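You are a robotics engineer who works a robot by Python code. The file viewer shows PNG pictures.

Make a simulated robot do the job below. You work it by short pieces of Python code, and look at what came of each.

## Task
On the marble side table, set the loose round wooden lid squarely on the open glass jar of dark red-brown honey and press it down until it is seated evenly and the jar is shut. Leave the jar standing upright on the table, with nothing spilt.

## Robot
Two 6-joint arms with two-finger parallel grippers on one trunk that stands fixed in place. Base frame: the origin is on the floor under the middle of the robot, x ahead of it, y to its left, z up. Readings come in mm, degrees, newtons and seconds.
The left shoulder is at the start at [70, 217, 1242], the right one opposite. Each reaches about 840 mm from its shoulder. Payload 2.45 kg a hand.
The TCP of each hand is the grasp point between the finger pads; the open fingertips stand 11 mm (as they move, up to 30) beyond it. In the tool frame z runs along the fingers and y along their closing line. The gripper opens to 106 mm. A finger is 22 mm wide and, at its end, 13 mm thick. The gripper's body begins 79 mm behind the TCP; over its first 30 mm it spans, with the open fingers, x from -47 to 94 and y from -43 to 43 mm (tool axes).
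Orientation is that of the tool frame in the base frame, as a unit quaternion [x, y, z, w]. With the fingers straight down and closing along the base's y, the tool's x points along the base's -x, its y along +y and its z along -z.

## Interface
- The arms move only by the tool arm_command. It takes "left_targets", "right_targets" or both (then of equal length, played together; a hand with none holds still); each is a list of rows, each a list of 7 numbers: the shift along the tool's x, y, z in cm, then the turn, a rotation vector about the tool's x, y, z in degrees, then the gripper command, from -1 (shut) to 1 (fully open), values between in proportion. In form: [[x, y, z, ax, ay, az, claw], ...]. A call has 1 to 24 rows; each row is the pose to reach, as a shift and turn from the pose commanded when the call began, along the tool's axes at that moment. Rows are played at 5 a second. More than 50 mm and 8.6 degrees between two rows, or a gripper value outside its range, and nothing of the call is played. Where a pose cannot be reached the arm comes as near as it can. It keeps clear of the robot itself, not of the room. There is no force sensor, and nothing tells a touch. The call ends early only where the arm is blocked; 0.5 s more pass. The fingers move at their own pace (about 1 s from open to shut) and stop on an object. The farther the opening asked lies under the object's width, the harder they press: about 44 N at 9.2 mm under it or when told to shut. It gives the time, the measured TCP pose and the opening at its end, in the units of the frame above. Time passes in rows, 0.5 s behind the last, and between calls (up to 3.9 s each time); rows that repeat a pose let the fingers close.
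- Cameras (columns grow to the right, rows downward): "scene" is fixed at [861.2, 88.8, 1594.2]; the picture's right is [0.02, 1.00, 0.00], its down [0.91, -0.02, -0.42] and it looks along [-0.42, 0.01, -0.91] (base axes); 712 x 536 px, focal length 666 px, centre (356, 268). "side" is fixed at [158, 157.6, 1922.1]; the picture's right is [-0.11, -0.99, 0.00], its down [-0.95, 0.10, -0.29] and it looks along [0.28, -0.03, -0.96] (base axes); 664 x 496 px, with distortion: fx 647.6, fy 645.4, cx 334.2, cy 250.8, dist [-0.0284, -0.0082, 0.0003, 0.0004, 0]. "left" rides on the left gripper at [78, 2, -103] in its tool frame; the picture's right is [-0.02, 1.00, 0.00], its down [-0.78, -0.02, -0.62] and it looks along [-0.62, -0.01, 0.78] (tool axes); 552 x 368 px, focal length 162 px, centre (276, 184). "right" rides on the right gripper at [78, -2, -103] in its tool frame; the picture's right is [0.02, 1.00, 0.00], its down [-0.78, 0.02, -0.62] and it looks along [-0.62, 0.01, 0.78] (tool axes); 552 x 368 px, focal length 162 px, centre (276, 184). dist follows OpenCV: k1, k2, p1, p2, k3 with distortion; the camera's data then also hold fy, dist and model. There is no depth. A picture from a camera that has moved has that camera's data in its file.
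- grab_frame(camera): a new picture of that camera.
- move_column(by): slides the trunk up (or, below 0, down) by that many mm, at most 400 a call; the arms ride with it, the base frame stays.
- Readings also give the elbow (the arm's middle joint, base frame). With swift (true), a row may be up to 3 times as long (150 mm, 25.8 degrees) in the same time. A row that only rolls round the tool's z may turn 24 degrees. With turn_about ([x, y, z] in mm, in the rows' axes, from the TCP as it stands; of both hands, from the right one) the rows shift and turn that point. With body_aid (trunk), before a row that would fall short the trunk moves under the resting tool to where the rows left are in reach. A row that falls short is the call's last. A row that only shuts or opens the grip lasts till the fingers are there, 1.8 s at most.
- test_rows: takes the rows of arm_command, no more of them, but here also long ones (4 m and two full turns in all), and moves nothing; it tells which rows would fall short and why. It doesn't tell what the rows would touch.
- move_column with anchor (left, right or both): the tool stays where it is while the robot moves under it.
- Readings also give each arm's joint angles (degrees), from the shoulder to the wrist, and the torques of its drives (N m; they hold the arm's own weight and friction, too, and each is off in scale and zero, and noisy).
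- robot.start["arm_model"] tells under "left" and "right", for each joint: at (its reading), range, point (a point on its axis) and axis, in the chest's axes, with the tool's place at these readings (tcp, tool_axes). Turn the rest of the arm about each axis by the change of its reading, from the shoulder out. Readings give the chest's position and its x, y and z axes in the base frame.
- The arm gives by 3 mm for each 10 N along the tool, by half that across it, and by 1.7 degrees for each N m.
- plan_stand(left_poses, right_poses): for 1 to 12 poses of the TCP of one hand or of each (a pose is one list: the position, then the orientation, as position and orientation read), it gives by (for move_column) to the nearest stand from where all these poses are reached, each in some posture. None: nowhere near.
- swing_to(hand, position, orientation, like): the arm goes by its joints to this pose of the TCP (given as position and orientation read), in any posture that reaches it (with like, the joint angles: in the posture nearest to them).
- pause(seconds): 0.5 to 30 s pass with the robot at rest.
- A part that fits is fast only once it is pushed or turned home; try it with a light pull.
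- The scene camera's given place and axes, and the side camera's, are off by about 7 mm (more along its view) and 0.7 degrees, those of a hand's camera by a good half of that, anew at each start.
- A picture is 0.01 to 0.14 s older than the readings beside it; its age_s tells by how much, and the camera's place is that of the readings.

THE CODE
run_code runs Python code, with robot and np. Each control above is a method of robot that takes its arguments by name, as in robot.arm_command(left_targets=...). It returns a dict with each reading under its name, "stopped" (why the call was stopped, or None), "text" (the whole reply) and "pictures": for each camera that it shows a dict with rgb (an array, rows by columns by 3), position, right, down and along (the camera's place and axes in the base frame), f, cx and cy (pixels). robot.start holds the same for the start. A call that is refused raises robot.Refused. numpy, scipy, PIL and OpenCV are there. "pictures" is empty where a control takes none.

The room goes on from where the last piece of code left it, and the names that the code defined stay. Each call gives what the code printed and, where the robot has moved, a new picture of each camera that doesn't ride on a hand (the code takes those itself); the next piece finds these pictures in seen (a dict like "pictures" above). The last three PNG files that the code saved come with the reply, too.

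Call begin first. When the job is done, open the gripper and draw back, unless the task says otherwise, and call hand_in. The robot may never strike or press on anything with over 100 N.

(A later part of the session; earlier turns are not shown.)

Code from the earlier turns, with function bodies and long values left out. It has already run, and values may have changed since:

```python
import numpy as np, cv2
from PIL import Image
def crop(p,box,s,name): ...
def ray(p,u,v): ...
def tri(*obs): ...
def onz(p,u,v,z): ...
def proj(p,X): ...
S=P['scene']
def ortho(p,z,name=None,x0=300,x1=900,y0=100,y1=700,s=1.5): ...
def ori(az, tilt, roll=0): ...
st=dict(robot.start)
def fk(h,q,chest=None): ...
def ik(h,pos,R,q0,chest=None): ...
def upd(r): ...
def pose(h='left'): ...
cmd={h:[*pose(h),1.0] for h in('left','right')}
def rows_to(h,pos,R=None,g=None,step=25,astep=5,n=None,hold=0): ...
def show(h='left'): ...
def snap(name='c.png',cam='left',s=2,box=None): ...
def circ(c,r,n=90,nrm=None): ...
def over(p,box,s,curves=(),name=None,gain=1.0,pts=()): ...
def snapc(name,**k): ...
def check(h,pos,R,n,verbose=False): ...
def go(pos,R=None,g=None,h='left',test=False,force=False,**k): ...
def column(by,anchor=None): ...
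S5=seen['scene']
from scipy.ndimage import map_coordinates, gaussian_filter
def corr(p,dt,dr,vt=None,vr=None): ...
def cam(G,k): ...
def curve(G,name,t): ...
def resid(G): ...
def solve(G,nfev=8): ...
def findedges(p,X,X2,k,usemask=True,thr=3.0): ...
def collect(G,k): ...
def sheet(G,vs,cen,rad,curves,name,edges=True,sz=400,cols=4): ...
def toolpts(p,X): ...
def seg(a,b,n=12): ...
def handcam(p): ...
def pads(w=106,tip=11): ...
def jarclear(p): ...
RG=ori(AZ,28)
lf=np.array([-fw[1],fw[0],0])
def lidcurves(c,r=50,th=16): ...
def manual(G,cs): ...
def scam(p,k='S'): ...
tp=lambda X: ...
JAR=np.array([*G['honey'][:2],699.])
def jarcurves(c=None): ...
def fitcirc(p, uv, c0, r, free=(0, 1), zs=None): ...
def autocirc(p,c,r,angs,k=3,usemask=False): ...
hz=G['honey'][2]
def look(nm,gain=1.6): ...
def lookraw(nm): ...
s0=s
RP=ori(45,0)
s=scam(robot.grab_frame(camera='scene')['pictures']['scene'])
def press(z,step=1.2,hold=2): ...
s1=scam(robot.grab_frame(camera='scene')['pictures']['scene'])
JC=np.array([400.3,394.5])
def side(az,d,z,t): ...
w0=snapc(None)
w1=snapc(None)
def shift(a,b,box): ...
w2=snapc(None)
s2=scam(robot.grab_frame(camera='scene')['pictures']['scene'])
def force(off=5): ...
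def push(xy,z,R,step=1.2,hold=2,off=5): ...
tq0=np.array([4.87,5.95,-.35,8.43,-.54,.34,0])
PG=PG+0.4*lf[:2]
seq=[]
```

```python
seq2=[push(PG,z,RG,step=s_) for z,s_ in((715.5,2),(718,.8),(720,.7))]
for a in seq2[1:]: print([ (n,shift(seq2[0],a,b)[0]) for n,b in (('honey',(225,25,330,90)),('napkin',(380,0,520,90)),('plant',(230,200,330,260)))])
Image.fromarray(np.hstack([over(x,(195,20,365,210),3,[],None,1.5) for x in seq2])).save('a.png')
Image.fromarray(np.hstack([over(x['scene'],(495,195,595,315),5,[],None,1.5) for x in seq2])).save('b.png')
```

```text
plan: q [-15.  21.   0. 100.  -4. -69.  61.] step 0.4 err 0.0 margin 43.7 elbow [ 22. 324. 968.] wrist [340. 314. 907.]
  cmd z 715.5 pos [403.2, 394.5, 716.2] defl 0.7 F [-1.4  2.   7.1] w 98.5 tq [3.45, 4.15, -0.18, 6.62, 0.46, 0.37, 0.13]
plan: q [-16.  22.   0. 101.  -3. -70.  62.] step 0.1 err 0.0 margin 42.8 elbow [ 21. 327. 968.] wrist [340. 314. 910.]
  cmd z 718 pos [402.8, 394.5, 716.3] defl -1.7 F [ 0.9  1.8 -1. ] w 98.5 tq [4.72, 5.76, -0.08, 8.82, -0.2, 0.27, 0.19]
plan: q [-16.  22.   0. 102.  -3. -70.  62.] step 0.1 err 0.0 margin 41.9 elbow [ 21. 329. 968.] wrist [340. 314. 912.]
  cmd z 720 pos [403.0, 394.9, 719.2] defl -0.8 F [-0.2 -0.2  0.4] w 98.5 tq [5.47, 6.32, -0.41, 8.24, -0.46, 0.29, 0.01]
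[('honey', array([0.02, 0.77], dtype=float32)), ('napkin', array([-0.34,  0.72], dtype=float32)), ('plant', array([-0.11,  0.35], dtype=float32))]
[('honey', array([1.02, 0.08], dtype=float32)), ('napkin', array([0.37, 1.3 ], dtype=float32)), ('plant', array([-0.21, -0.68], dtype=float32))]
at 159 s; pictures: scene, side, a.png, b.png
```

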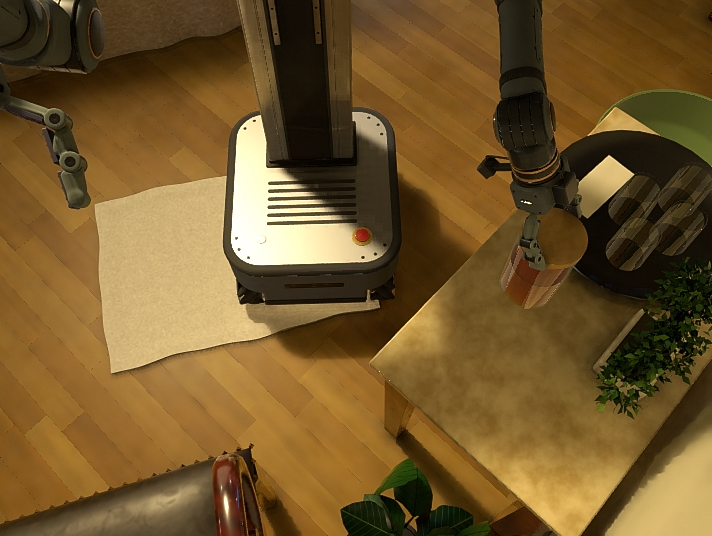

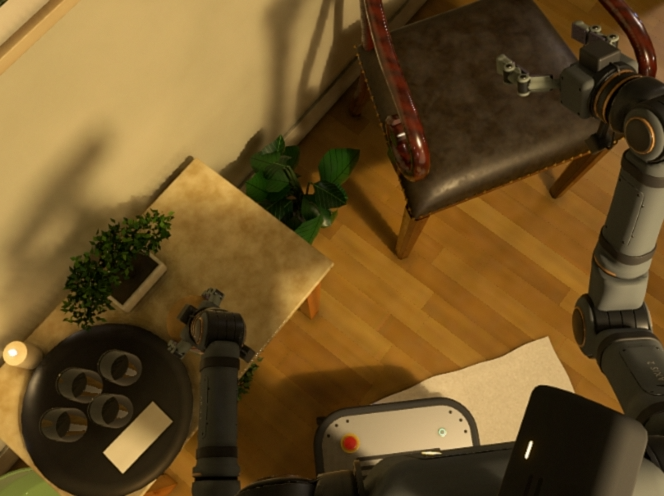

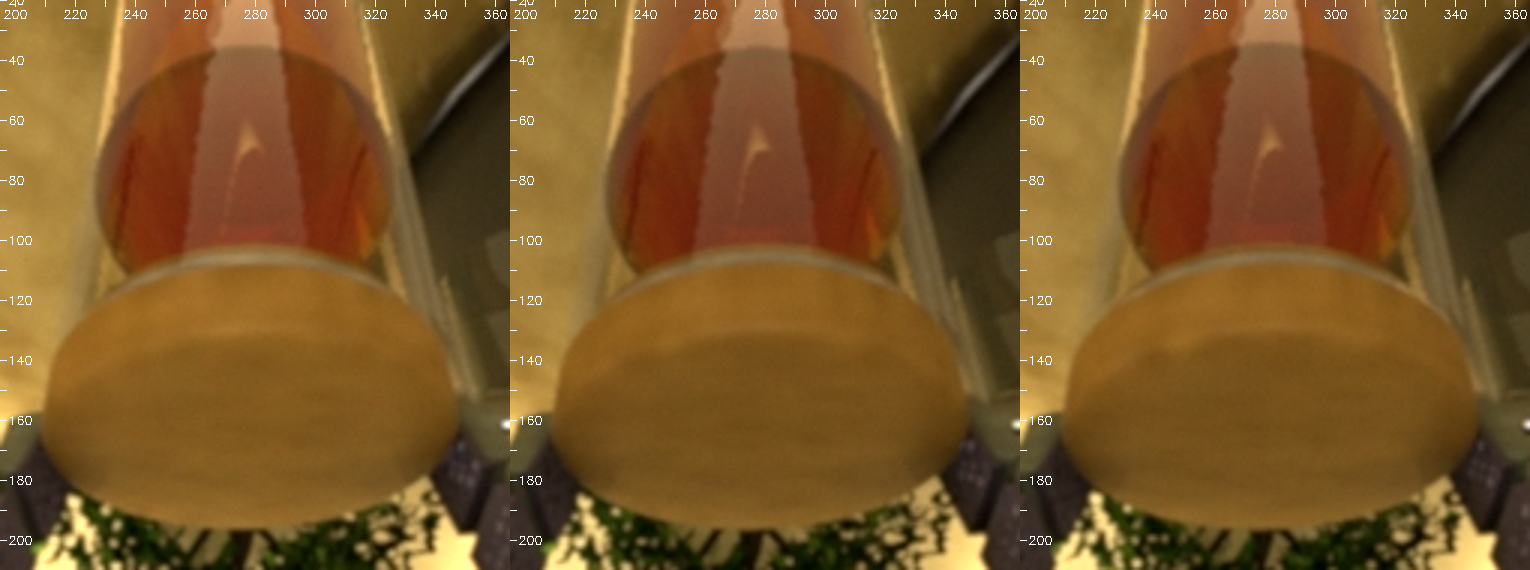

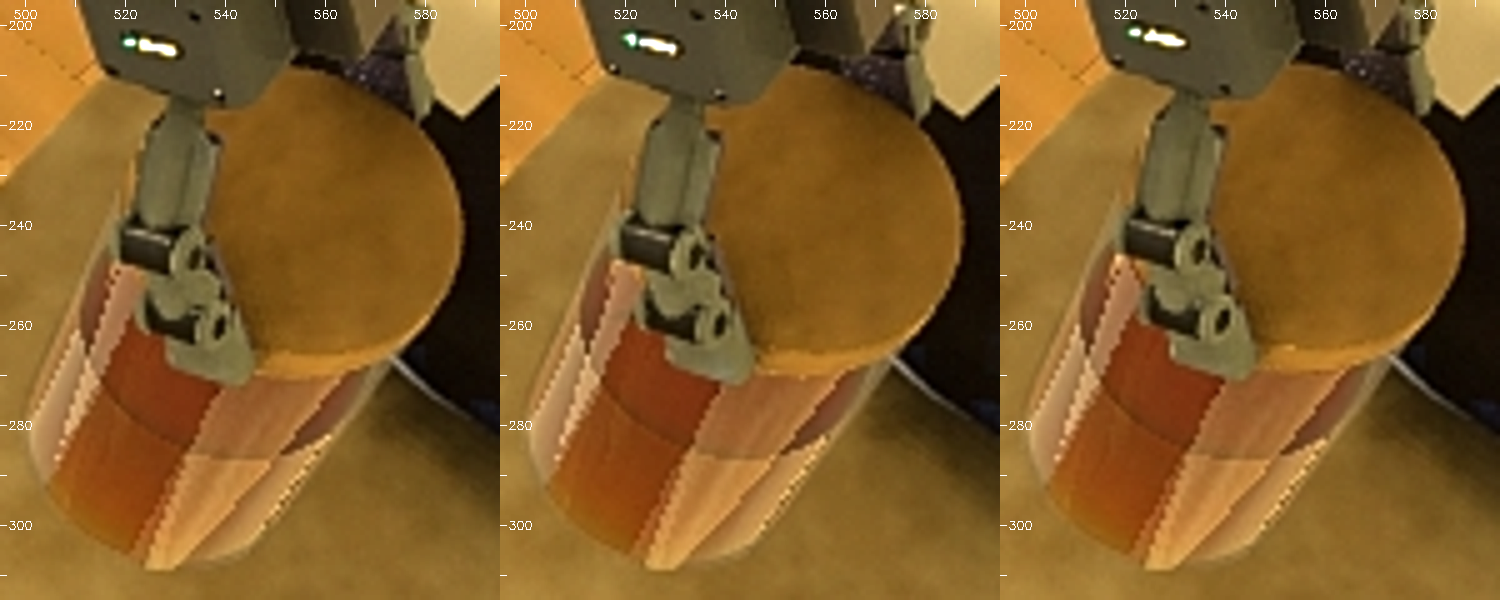

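```python
def lidscene(p,angs=np.r_[np.arange(20,125,3)],z=712.):
    p=scam(p) if not p.get('done') else p
    uv=autocirc(p,[*JC,z],49.7,angs,3);y,e=fitcirc(p,uv,[*JC,z],49.7,(0,1));return y[:2].round(2),round(e,2),len(uv)
for x in(s,s1,s2): x['done']=True
A=np.arange(62,128,2.)
def radial(p,angs):
    p=scam(p) if not p.get('done') else p
    p=dict(p);p['cache']={};t=np.radians(angs);X=lambda t:np.c_[JC[0]+49.7*np.cos(t),JC[1]+49.7*np.sin(t),712+0*t]
    uv,nn,ok=findedges(p,X(t),X(t+1e-3),3,usemask=False,thr=2);d=((uv-proj(p,X(t)))*nn).sum(1);return np.median(d[ok])
groups=[np.arange(-8,12,1.5),np.arange(60,80,1.5),np.arange(80,100,1.5),np.arange(100,120,1.5)]
for n,x in [('pre',s),('post',s1),('lifted',s2),*[(f'press{z}',a['scene']) for z,a in zip((718,714,710,706),seq)],*[(f'pull{z}',a['scene']) for z,a in zip((715.5,718,720),seq2)]]:
    print(n.ljust(10),np.round([radial(x,g) for g in groups],2))
```

```text
pre        [-0.5   1.    1.37  1.37]
post       [-0.31  0.12  0.5   0.5 ]
lifted     [ 0.69 -1.   -1.12 -1.06]
press718   [-1.37 -0.56 -0.06  0.38]
press714   [-1.38 -0.13  0.56  0.81]
press710   [-1.38 -0.12  0.63  0.87]
press706   [-1.38 -0.06  0.63  0.87]
pull715.5  [-1.37 -0.12  0.63  0.81]
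pull718    [-1.06  0.    0.56  0.75]
pull720    [-0.37 -0.38 -0.06  0.13]
at 159 s; pictures: none, as the robot has not moved
```

```python
def jarscene(p):
    p=scam(p) if not p.get('done') else p
    p=dict(p);p['cache']={};out=[]
    for angs in(np.arange(-20,20,2.),np.arange(-110,-70,2.)):
        t=np.radians(angs);X=lambda t:np.c_[JAR[0]+46.6*np.cos(t),JAR[1]+46.6*np.sin(t),hz+0*t]
        uv,nn,ok=findedges(p,X(t),X(t+1e-3),2,usemask=False,thr=1);out.append(np.median(((uv-proj(p,X(t)))*nn).sum(1)[ok]))
    return np.round(out,2)
def prof(v,rows,u0,u1):
    g=v['rgb'].astype(float)[rows[0]:rows[1],u0:u1].mean(0);return g
def rep(n,v):
    print(n.ljust(8),'lid(scene)',np.round([radial(v['scene'],g) for g in groups],2),'jar(scene)',jarscene(v['scene']))
push(PG,718,RG)
go([*PG,718],RG,g=1,n=1,hold=3)
n0=push(PG,721,RG);tq0=np.array(st['left_joint torques']);rep('start',n0)
n1=push(PG+7*lf[:2],721,RG,step=.5);rep('+7',n1)
n2=push(PG,721,RG,step=1);rep('back',n2)
n3=push(PG-7*lf[:2],721,RG,step=.5);rep('-7',n3)
n4=push(PG,721,RG,step=1);rep('back',n4)
Image.fromarray(np.hstack([over(x,(195,40,365,210),3,[],None,1.5) for x in(n0,n2,n4)])).save('a.png')
Image.fromarray(np.hstack([over(x,(185,40,375,210),4,[],None,1.5) for x in(n1,n3)])).save('b.png')
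```

```text
plan: q [-16.  22.   0. 102.  -3. -70.  62.] step 0.2 err 0.0 margin 42.2 elbow [ 21. 328. 968.] wrist [340. 314. 910.]
  cmd z 718 pos [401.9, 394.7, 717.6] defl -0.4 F [-0.8 -0.8  2.1] w 98.5 tq [5.21, 6.09, -0.61, 7.7, -0.46, 0.29, -0.04]
plan: q [-16.  22.   0. 102.  -3. -70.  62.] step 0 err 0.0 margin 42.5 elbow [ 21. 328. 968.] wrist [340. 314. 910.]
left t 160.9 pos [401.6 395.2 717.5] err [-0.7  0.4 -0.5] rot err [-0.04  0.03  0.07] w 106.2 
  q [-16.7, 22.0, 0.0, 102.0, -3.5, -70.0, 62.2] tq [4.66, 5.82, -0.42, 8.13, -0.52, 0.29, 0.02] chest z 1239.7 stopped None
plan: q [-16.  23.   0. 102.  -3. -70.  62.] step 0.2 err 0.0 margin 41.9 elbow [ 21. 329. 968.] wrist [340. 314. 913.]
  cmd z 721 pos [401.7, 393.5, 720.5] defl -0.5 F [-0.5 -0.6  1.7] w 106.2 tq [4.56, 6.07, 0.03, 7.87, -0.51, 0.33, -0.02]
start    lid(scene) [-0.75  0.19  0.75  0.81] jar(scene) [-0.75 -1.12]
plan: q [-18.  24.   0. 103.  -2. -70.  63.] step 0.1 err 0.0 margin 41.2 elbow [ 16. 336. 972.] wrist [334. 319. 913.]
  cmd z 721 pos [396.7, 400.2, 722.2] defl 1.2 F [ 3.3 -1.5 -1.3] w 106.2 tq [3.04, 7.14, -0.58, 7.23, -0.78, -0.35, -0.01]
+7       lid(scene) [ 0.63 -0.37 -0.25 -0.25] jar(scene) [ 0.   -0.37]
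plan: q [-16.  22.   0. 102.  -3. -70.  62.] step 0.2 err 0.0 margin 41.8 elbow [ 21. 328. 970.] wrist [340. 314. 913.]
  cmd z 721 pos [401.4, 394.5, 721.2] defl 0.2 F [ 0.3  0.1 -0.5] w 106.2 tq [5.43, 5.36, -0.39, 7.89, -0.59, 0.21, -0.02]
back     lid(scene) [-0.75  0.13  0.63  0.75] jar(scene) [-0.75 -1.12]
plan: q [-15.  21.   0. 101.  -4. -71.  61.] step 0.1 err 0.0 margin 42.4 elbow [ 26. 322. 966.] wrist [345. 310. 913.]
  cmd z 721 pos [406.0, 390.5, 722.2] defl 1.2 F [-1.5  3.5 -0.6] w 106.2 tq [5.64, 4.55, -0.39, 9.0, 0.05, 0.84, 0.04]
-7       lid(scene) [-1.5   0.75  1.5   1.63] jar(scene) [-0.81 -1.13]
plan: q [-16.  22.   0. 102.  -3. -70.  62.] step 0.2 err 0.0 margin 42.1 elbow [ 21. 329. 968.] wrist [340. 314. 913.]
  cmd z 721 pos [401.9, 394.3, 720.4] defl -0.6 F [ 0.8  0.6 -1.3] w 106.2 tq [4.32, 6.09, -0.4, 8.23, -0.5, 0.28, 0.03]
back     lid(scene) [-0.75  0.25  0.75  0.81] jar(scene) [-0.75 -1.13]
at 172 s; pictures: scene, side, a.png, b.png
```

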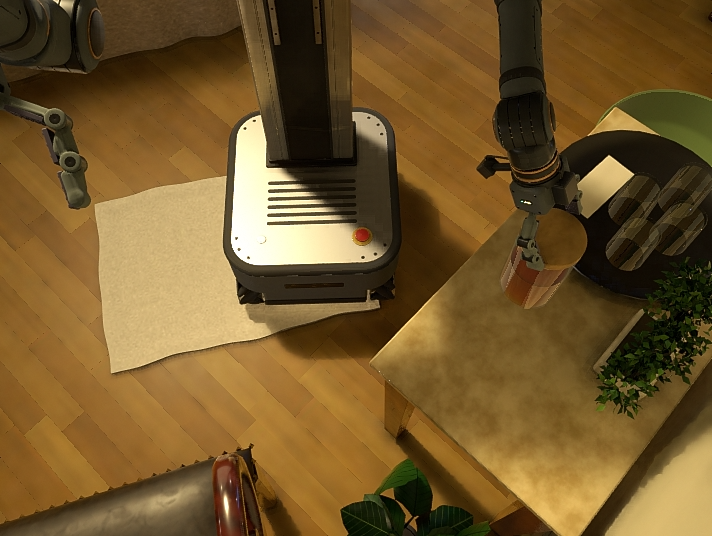

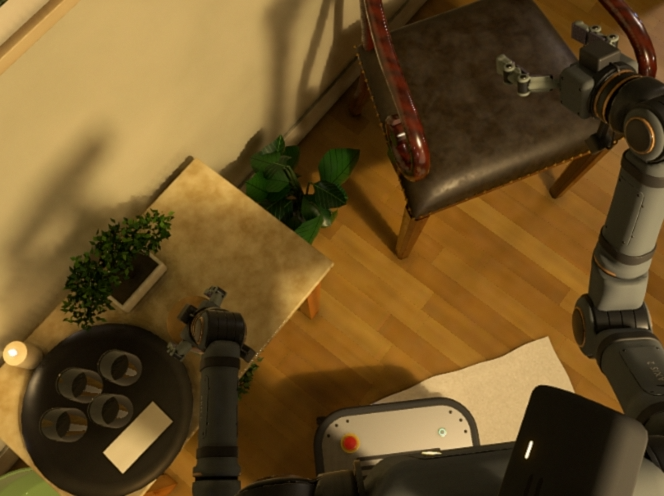

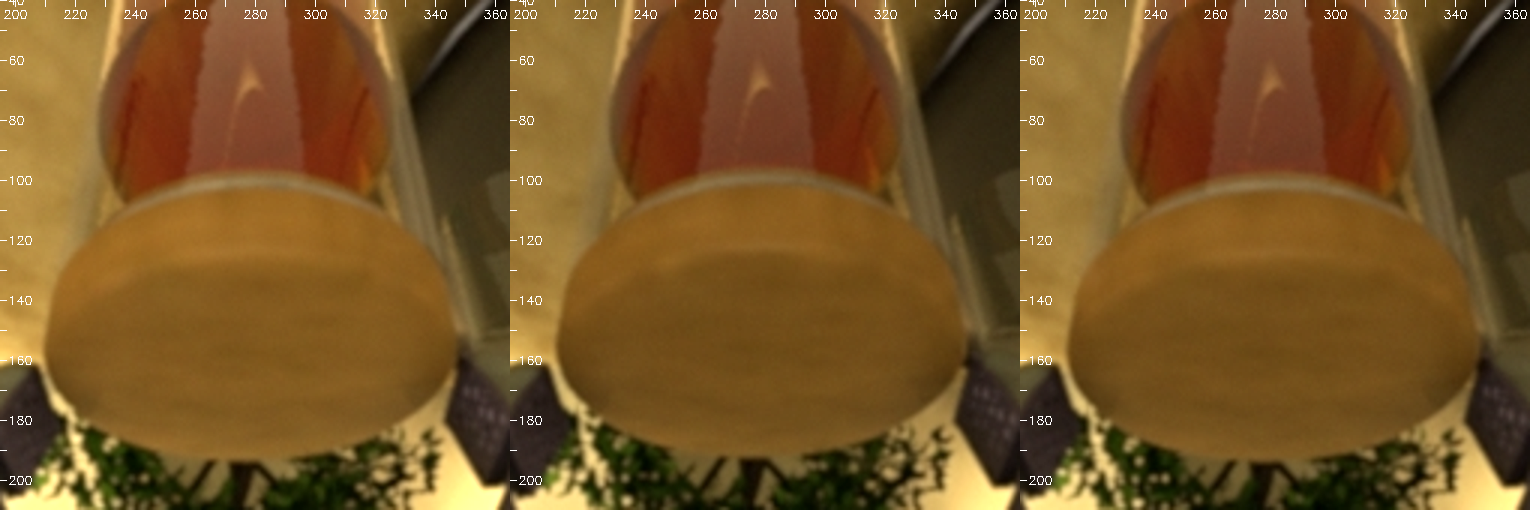

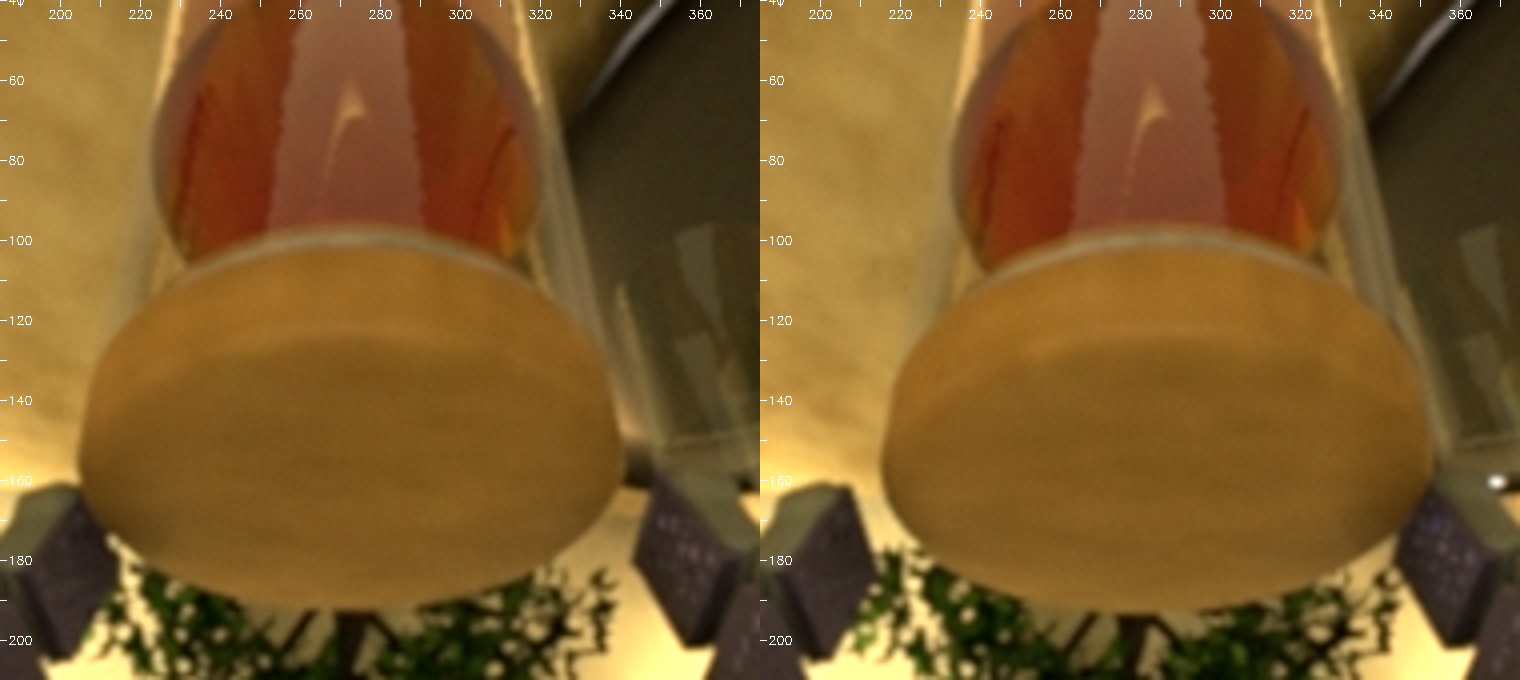

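```python
def sshift(a,b,box):
    f=lambda p:(lambda g:g-gaussian_filter(g,6))(np.log(p['rgb'][...,1].astype(np.float32)+10)).astype(np.float32)
    m=np.zeros(a['rgb'].shape[:2],np.uint8);m[box[1]:box[3],box[0]:box[2]]=1
    W=np.eye(2,3,dtype=np.float32);cc,W=cv2.findTransformECC(f(a),f(b),W,cv2.MOTION_TRANSLATION,(3,100,1e-6),m,1);return W[:,2].round(2)
s0['done']=True
allS=[('open jar',S5),('dropped',s0),('pre',s),('post',s1),('lifted',s2),*[(f'press{z}',a['scene']) for z,a in zip((718,714,710,706),seq)],*[(f'pull{z}',a['scene']) for z,a in zip((715.5,718,720),seq2)],*[(n,a['scene']) for n,a in zip(('start','+7','back','-7','back'),(n0,n1,n2,n3,n4))]]
for n,x in allS:
    print(n.ljust(10),'lid',np.round([radial(x,g) for g in groups],2),'ring',jarscene(x),'base',sshift(S5,x,(498,280,560,312)))
```

```text
open jar   lid [-2.19  1.87  2.06  1.  ] ring [-0.75 -1.  ] base [-0.  0.]
dropped    lid [-0.56  1.    1.37  1.37] ring [-0.75 -1.12] base [-0.01 -0.  ]
pre        lid [-0.5   1.    1.37  1.37] ring [-0.75 -1.12] base [-0.   -0.01]
post       lid [-0.31  0.12  0.5   0.5 ] ring [-0.75 -1.12] base [-0.02  0.06]
lifted     lid [ 0.69 -1.   -1.12 -1.06] ring [-0.75 -1.12] base [0.01 0.14]
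press718   lid [-1.37 -0.56 -0.06  0.38] ring [-0.75 -1.06] base [-0.01  0.13]
press714   lid [-1.38 -0.13  0.56  0.81] ring [-0.75 -1.12] base [-0.    0.14]
press710   lid [-1.38 -0.12  0.63  0.87] ring [-0.75 -1.06] base [0.02 0.14]
press706   lid [-1.38 -0.06  0.63  0.87] ring [-0.75 -1.12] base [-0.02  0.11]
pull715.5  lid [-1.37 -0.12  0.63  0.81] ring [-0.75 -1.12] base [0.   0.08]
pull718    lid [-1.06  0.    0.56  0.75] ring [-0.75 -1.06] base [-0.01 -0.04]
pull720    lid [-0.37 -0.38 -0.06  0.13] ring [-0.75 -1.12] base [-0.02  0.09]
start      lid [-0.75  0.19  0.75  0.81] ring [-0.75 -1.12] base [-0.03  0.06]
+7         lid [ 0.63 -0.37 -0.25 -0.25] ring [ 0.   -0.37] base [ 0.15 -0.22]
back       lid [-0.75  0.13  0.63  0.75] ring [-0.75 -1.12] base [-0.    0.06]
-7         lid [-1.5   0.75  1.5   1.63] ring [-0.81 -1.13] base [-0.04 -0.05]
back       lid [-0.75  0.25  0.75  0.81] ring [-0.75 -1.13] base [-0.01  0.02]
at 172 s; pictures: none, as the robot has not moved
```

```python
go([*PG,780],RG,step=4)
go([*JC,780],RP,g=-1,step=5,astep=2.5,hold=2)
go([*JC,755],RP,step=4,hold=2)
f0=push(JC,746,RP,step=2,off=30);tq0=np.array(st['left_joint torques']);rep('before',f0)
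for z,hold in((740,2),(734,2),(728,2),(723.5,9)):
    f=push(JC,z,RP,hold=hold,off=30);rep(str(z),f)
    if force(30)[2]>48: break
f1=push(JC,741,RP,step=2,off=30)
f2=push(JC,760,RP,step=3,off=30);rep('after',f2)
Image.fromarray(np.hstack([over(x['scene'],(495,195,595,315),6,[],None,1.5) for x in(f0,f2)])).save('a.png')
```

```text
plan: q [-17.  29.   0. 112.   3. -80.  64.] step 0.8 err 0.0 margin 31.6 elbow [ 19. 361. 984.] wrist [340. 314. 972.]
left t 176.0 pos [401.4 394.7 780.3] err [-0.9 -0.1  0.3] rot err [-0.02  0.17  0.21] w 106.2 
  q [-18.1, 29.3, 0.0, 113.3, 2.6, -80.0, 65.0] tq [5.04, 6.91, -0.46, 8.06, -0.46, 0.36, 0.08] chest z 1240.3 stopped None
plan: q [ -5.  40.   0.  99.  40. -91.  51.] step 3.8 err 0.0 margin 23.5 elbow [  77.  408. 1011.] wrist [400. 394. 997.]
left t 178.9 pos [400.5 394.1 780.3] err [ 0.2 -0.4  0.3] rot err [0.   0.   0.18] w 0.2 
  q [-6.2, 40.7, 0.0, 99.9, 40.4, -91.3, 51.5] tq [7.77, 9.44, -0.28, 6.64, 0.14, -0.07, -0.04] chest z 1240.8 stopped None
plan: q [ -5.  37.   0.  95.  37. -89.  48.] step 0.6 err 0.0 margin 24.0 elbow [  78.  393. 1001.] wrist [400. 394. 972.]
left t 180.8 pos [400.6 394.  754.3] err [ 0.3 -0.5 -0.7] rot err [0.   0.   0.18] w 0.2 
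  q [-5.9, 37.1, 0.0, 96.0, 37.0, -88.9, 48.7] tq [7.09, 8.56, -0.59, 7.12, 0.01, 0.08, 0.06] chest z 1240.8 stopped None
plan: q [ -5.  36.   0.  93.  36. -88.  47.] step 0.3 err 0.0 margin 26.2 elbow [ 78. 388. 998.] wrist [400. 394. 963.]
  cmd z 746 pos [400.1, 394.8, 748.1] defl 2.1 F [ 1.   0.3 -2.1] w 0.2 tq [7.25, 8.01, -0.34, 7.13, 0.02, 0.01, 0.07]
before   lid(scene) [-0.5   0.25  0.75  0.81] jar(scene) [-0.75 -1.13]
plan: q [ -5.  35.   0.  92.  35. -87.  46.] step 0.2 err 0.0 margin 27.0 elbow [ 79. 385. 996.] wrist [400. 394. 957.]
  cmd z 740 pos [400.3, 394.9, 742.5] defl 2.5 F [-0.5 -0.2  4.7] w 0.2 tq [6.48, 7.32, -0.05, 5.83, -0.01, 0.11, 0.02]
740      lid(scene) [-0.56  0.25  0.75  0.75] jar(scene) [-0.75 -1.12]
plan: q [ -4.  34.   0.  91.  34. -87.  46.] step 0.2 err 0.0 margin 27.7 elbow [ 80. 381. 994.] wrist [400. 394. 951.]
  cmd z 734 pos [400.3, 394.8, 742.4] defl 8.4 F [-3.5  2.8 21.1] w 0.2 tq [2.4, 3.18, -0.29, 2.83, 0.76, 0.88, -0.03]
734      lid(scene) [-0.5   0.25  0.75  0.87] jar(scene) [-0.75 -1.13]
plan: q [ -4.  33.   0.  89.  33. -86.  45.] step 0.2 err 0.0 margin 28.5 elbow [ 81. 376. 993.] wrist [400. 394. 945.]
  cmd z 728 pos [400.4, 394.7, 742.4] defl 14.4 F [-5.3  3.4 29.7] w 0.2 tq [0.2, 1.11, -0.29, 1.18, 0.88, 1.32, -0.1]
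728      lid(scene) [-0.75  0.31  0.75  0.87] jar(scene) [-0.75 -1.13]
plan: q [ -4.  32.   0.  89.  33. -86.  44.] step 0.2 err 0.0 margin 28.9 elbow [ 81. 375. 989.] wrist [400. 394. 941.]
  cmd z 723.5 pos [400.5, 394.6, 742.4] defl 18.9 F [-6.6  3.9 42. ] w 0.2 tq [-3.32, -0.76, -0.46, -1.73, 1.18, 1.66, -0.09]
723.5    lid(scene) [-0.94  0.44  0.81  0.88] jar(scene) [-0.75 -1.13]
plan: q [ -4.  34.   0.  91.  35. -88.  46.] step 0.4 err 0.0 margin 27.3 elbow [ 79. 382. 995.] wrist [400. 394. 958.]
  cmd z 741 pos [400.5, 394.7, 742.5] defl 1.5 F [-0.1  0.9  3.2] w 0.2 tq [5.92, 7.68, -0.4, 6.49, 0.34, 0.08, -0.02]
plan: q [ -5.  37.   0.  96.  37. -90.  48.] step 0.5 err 0.0 margin 25.3 elbow [  78.  396. 1003.] wrist [400. 394. 977.]
  cmd z 760 pos [399.3, 393.7, 759.9] defl -0.1 F [-0.2 -0.5  0.9] w 0.2 tq [7.38, 9.34, -0.05, 6.55, 0.11, 0.1, -0.04]
after    lid(scene) [-0.75  0.31  0.81  0.88] jar(scene) [-0.75 -1.12]
at 194 s; pictures: scene, side, a.png
```

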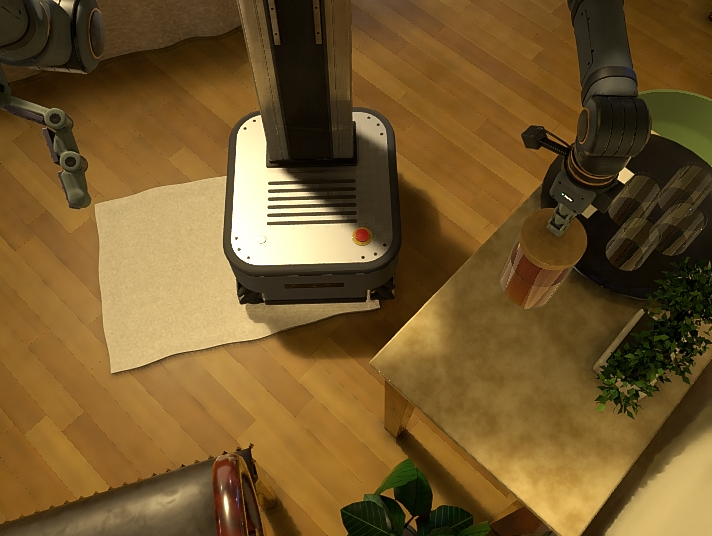

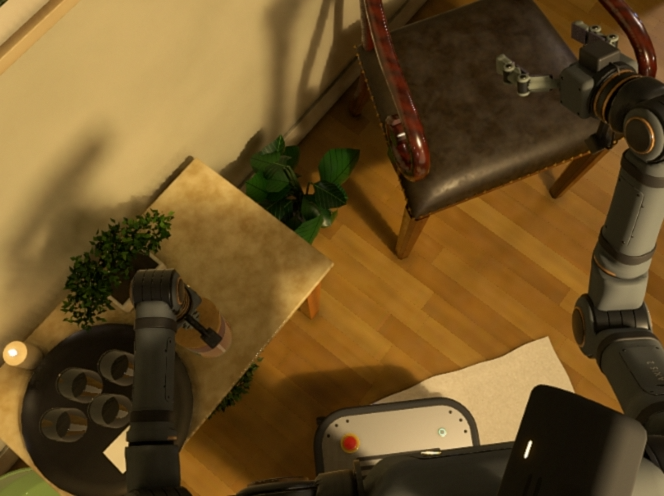

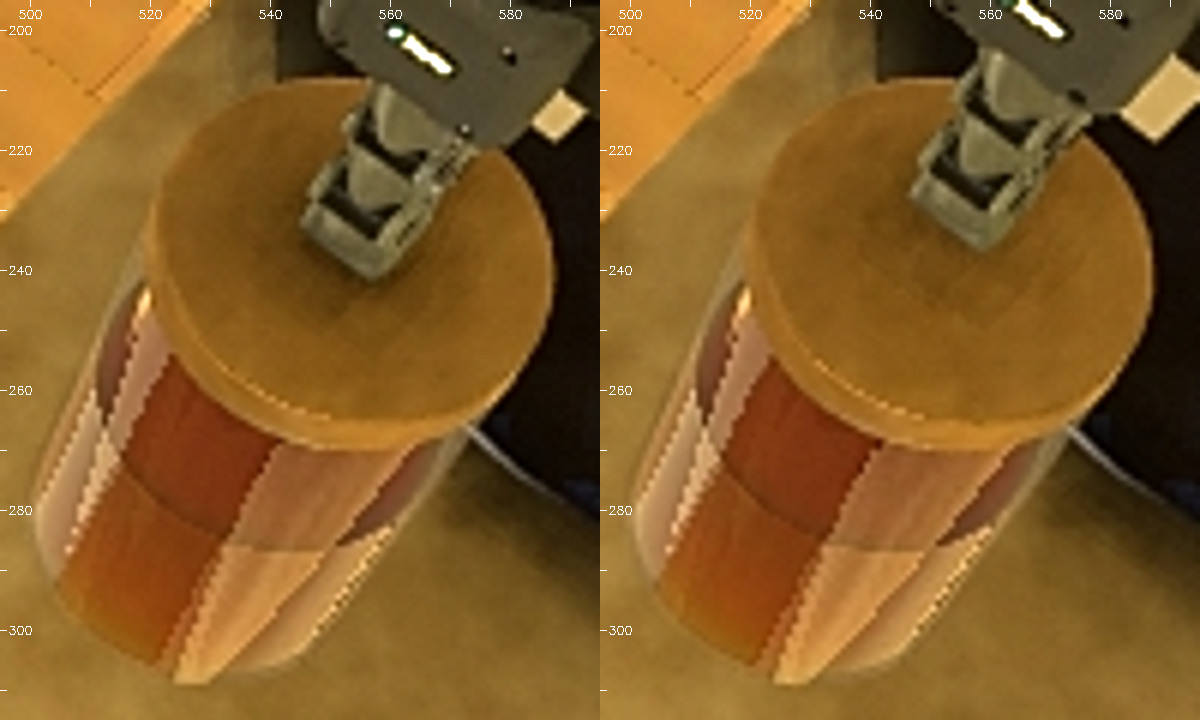

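```python
go([*JC,790],RP,g=1,step=6,hold=1)
go(*side(55,115,780,25),step=7,astep=2.5)
go(*side(52,110,688,45),step=6,astep=2,hold=2);vs3=snapc(None)
im=over(handcam(vs3),(225,50,335,225),6,[circ([*JC,712.4],50.2,30)],None,1.4)
Image.fromarray(im[::-1].copy()).save('a.png')
go(*side(50,150,800,30),step=7,astep=2)
go([400,230,900],ori(40,22),step=8,astep=2,hold=1)
r=upd(robot.pause(seconds=2))
sf=robot.grab_frame(camera='scene')['pictures']['scene'];df=robot.grab_frame(camera='side')['pictures']['side']
rep('final',{'scene':sf})
Image.fromarray(np.hstack([over(x,(440,90,712,536),2,[],None,1.3) for x in(S,sf)])).save('b.png')
for n,b in (('plant',(600,300,700,410)),('glasses',(610,170,705,265)),('napkin',(585,150,640,200))): print(n,sshift(S5,sf,b))
```

```text
plan: q [ -5.  41.   0. 100.  41. -92.  52.] step 0.9 err 0.0 margin 22.7 elbow [  77.  413. 1016.] wrist [ 400.  394. 1007.]
left t 195.5 pos [400.6 394.2 789.7] err [ 0.3 -0.3 -0.3] rot err [-0.15  0.06  0.03] w 105.8 
  q [-6.2, 42.2, 0.0, 101.1, 42.0, -92.0, 52.5] tq [6.58, 9.79, -0.38, 6.86, 0.15, -0.1, 0.03] chest z 1240.9 stopped None
plan: q [-27.   4.   0. 125. -18. -84.  57.] step 4.5 err 0.0 margin 19.2 elbow [-42. 235. 964.] wrist [282. 225. 977.]
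left t 199.5 pos [335.7 298.5 778.9] err [ 1.4 -1.8 -1.1] rot err [ 0.14 -0.08  0.18] w 105.8 
  q [-28.0, 2.8, 0.0, 125.4, -18.5, -83.4, 56.7] tq [0.95, 0.78, -0.12, 8.72, -0.53, 0.38, -0.03] chest z 1241.1 stopped None
plan: q [-31.  -6.   0. 102. -52. -49.  75.] step 2.8 err 0.0 margin 16.6 elbow [-58. 182. 972.] wrist [238. 187. 841.]
left t 203.6 pos [332.4 307.5 686.8] err [-0.2 -0.3 -1.2] rot err [0.09 0.02 0.16] w 105.8 
  q [-31.5, -6.6, 0.0, 102.7, -52.3, -49.1, 75.1] tq [0.38, 0.15, -0.1, 8.81, -0.64, 0.22, -0.01] chest z 1241.1 stopped None
view 39 left [252.1 208.5 705.6]
plan: q [-38. -11.   0. 133. -29. -73.  45.] step 2.2 err 0.0 margin 11.4 elbow [-88. 160. 992.] wrist [234. 196. 988.]
Traceback (most recent call last):
  File "code52", line 7, in <module>
    go(*side(50,150,800,30),step=7,astep=2)
    ~~^^^^^^^^^^^^^^^^^^^^^^^^^^^^^^^^^^^^^
  File "code13", line 19, in go
    if not((ok or force) and t.startswith('every row')): raise RuntimeError('guard: '+t)
                                                         ^^^^^^^^^^^^^^^^^^^^^^^^^^^^^^^
RuntimeError: guard: left hand would fall short: row 9, 10, 11, 12, 13, 14, 15, 16, 17, 18 (row 9: the arm would meet the robot's body; short by 7.0 mm and 1.0 degrees; the last pose is in reach with the trunk moved by 50.0 mm; with body_aid the robot looks for a place from which the rows are in reach)
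at 204 s; pictures: scene, side, a.png
```

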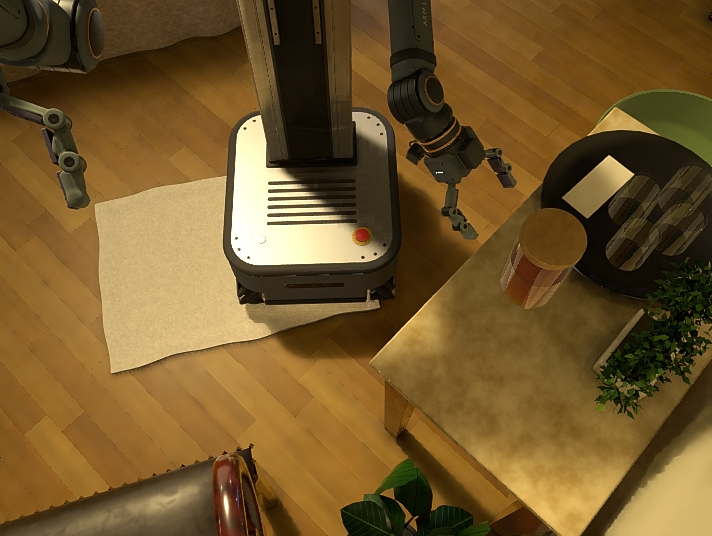

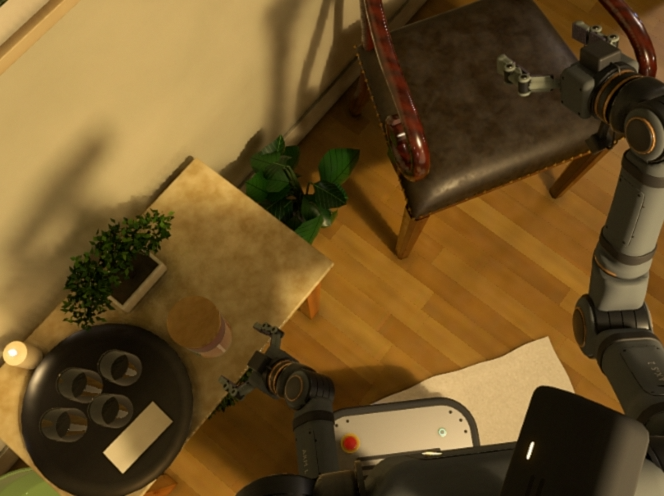

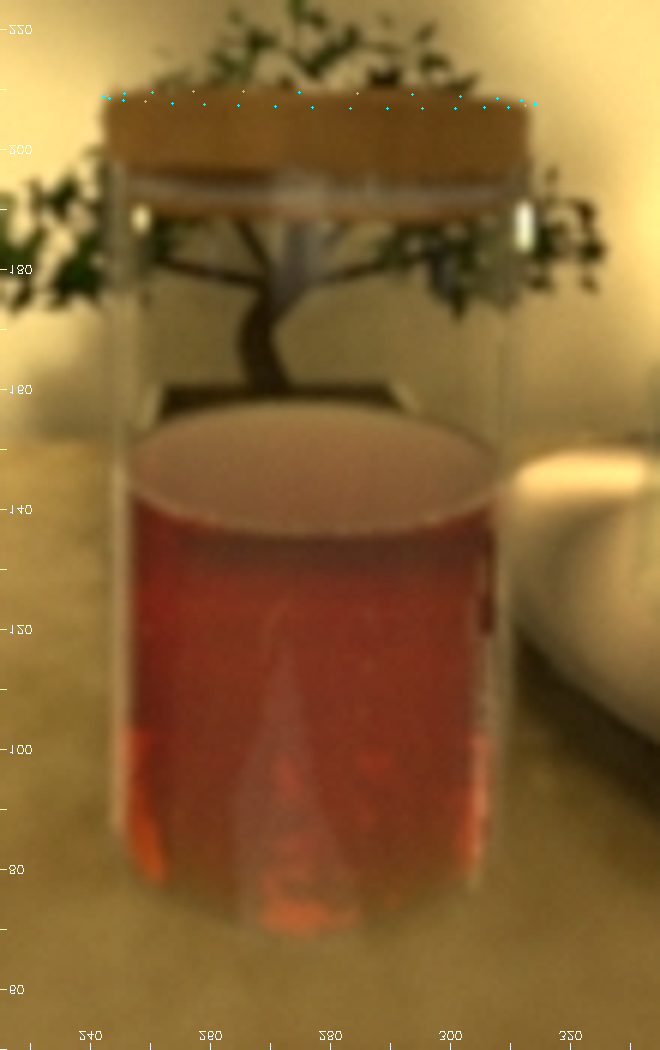

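```python
column(200)
r=upd(robot.pause(seconds=2))
sf=robot.grab_frame(camera='scene')['pictures']['scene']
rep('final',{'scene':sf})
Image.fromarray(np.hstack([over(x,(440,90,712,536),2,[],None,1.3) for x in(S,sf)])).save('b.png')
for n,b in (('plant',(600,300,700,410)),('glasses',(610,190,705,265)),('napkin',(575,170,640,220))): print(n,sshift(S5,sf,b))
```

```text
column 198.5 None
left t 206.7 pos [332.3 308.8 887.5] err [-0.3  1.  -0.5] rot err [0.09 0.02 0.16] w 105.8 
  q [-31.6, -6.6, 0.0, 103.0, -52.1, -49.2, 74.8] tq [-0.21, -0.27, -0.35, 8.82, -0.62, 0.22, -0.01] chest z 1439.6 stopped None
final    lid(scene) [-1.    0.31  0.81  0.88] jar(scene) [-0.75 -1.13]
plant [0.   0.01]
glasses [0.01 0.  ]
napkin [ 0.05 -0.03]
at 209 s; pictures: scene, side, b.png
```

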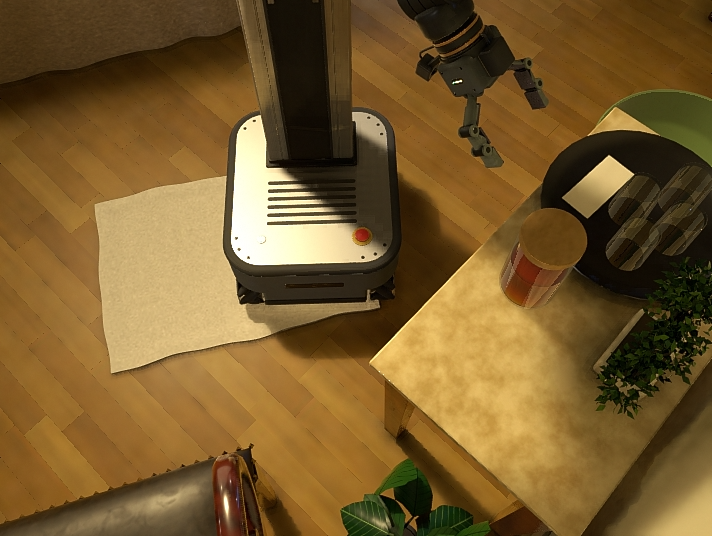

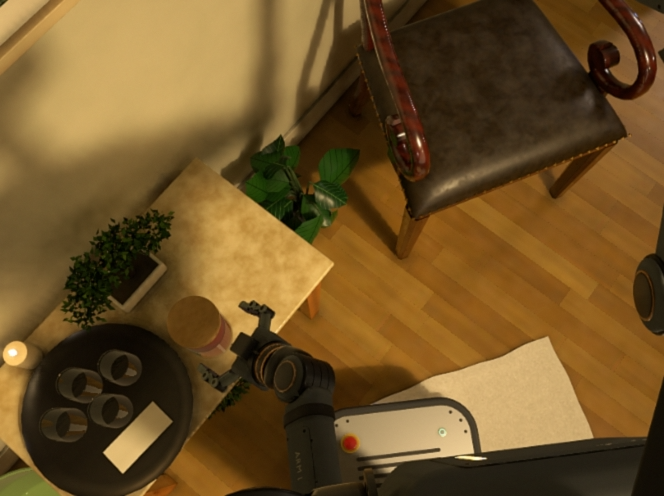

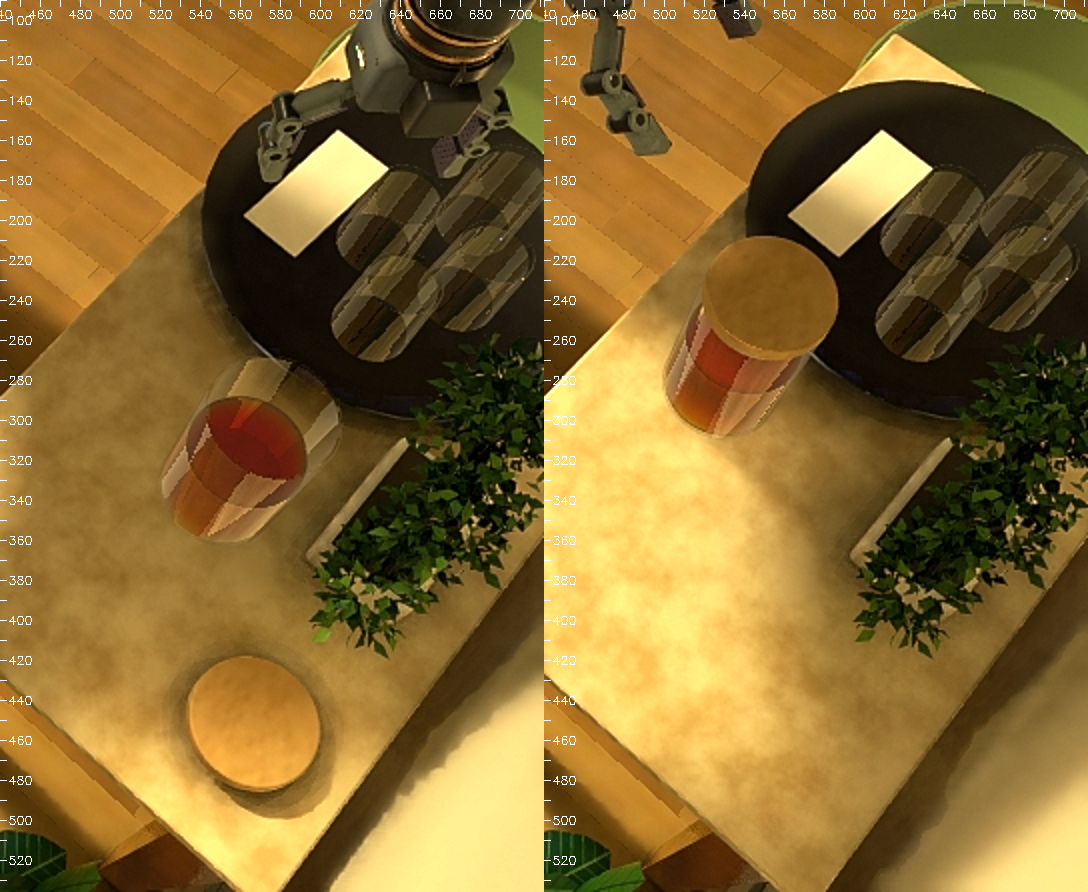

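Request:
hand_in()

```text
Handed in.
```

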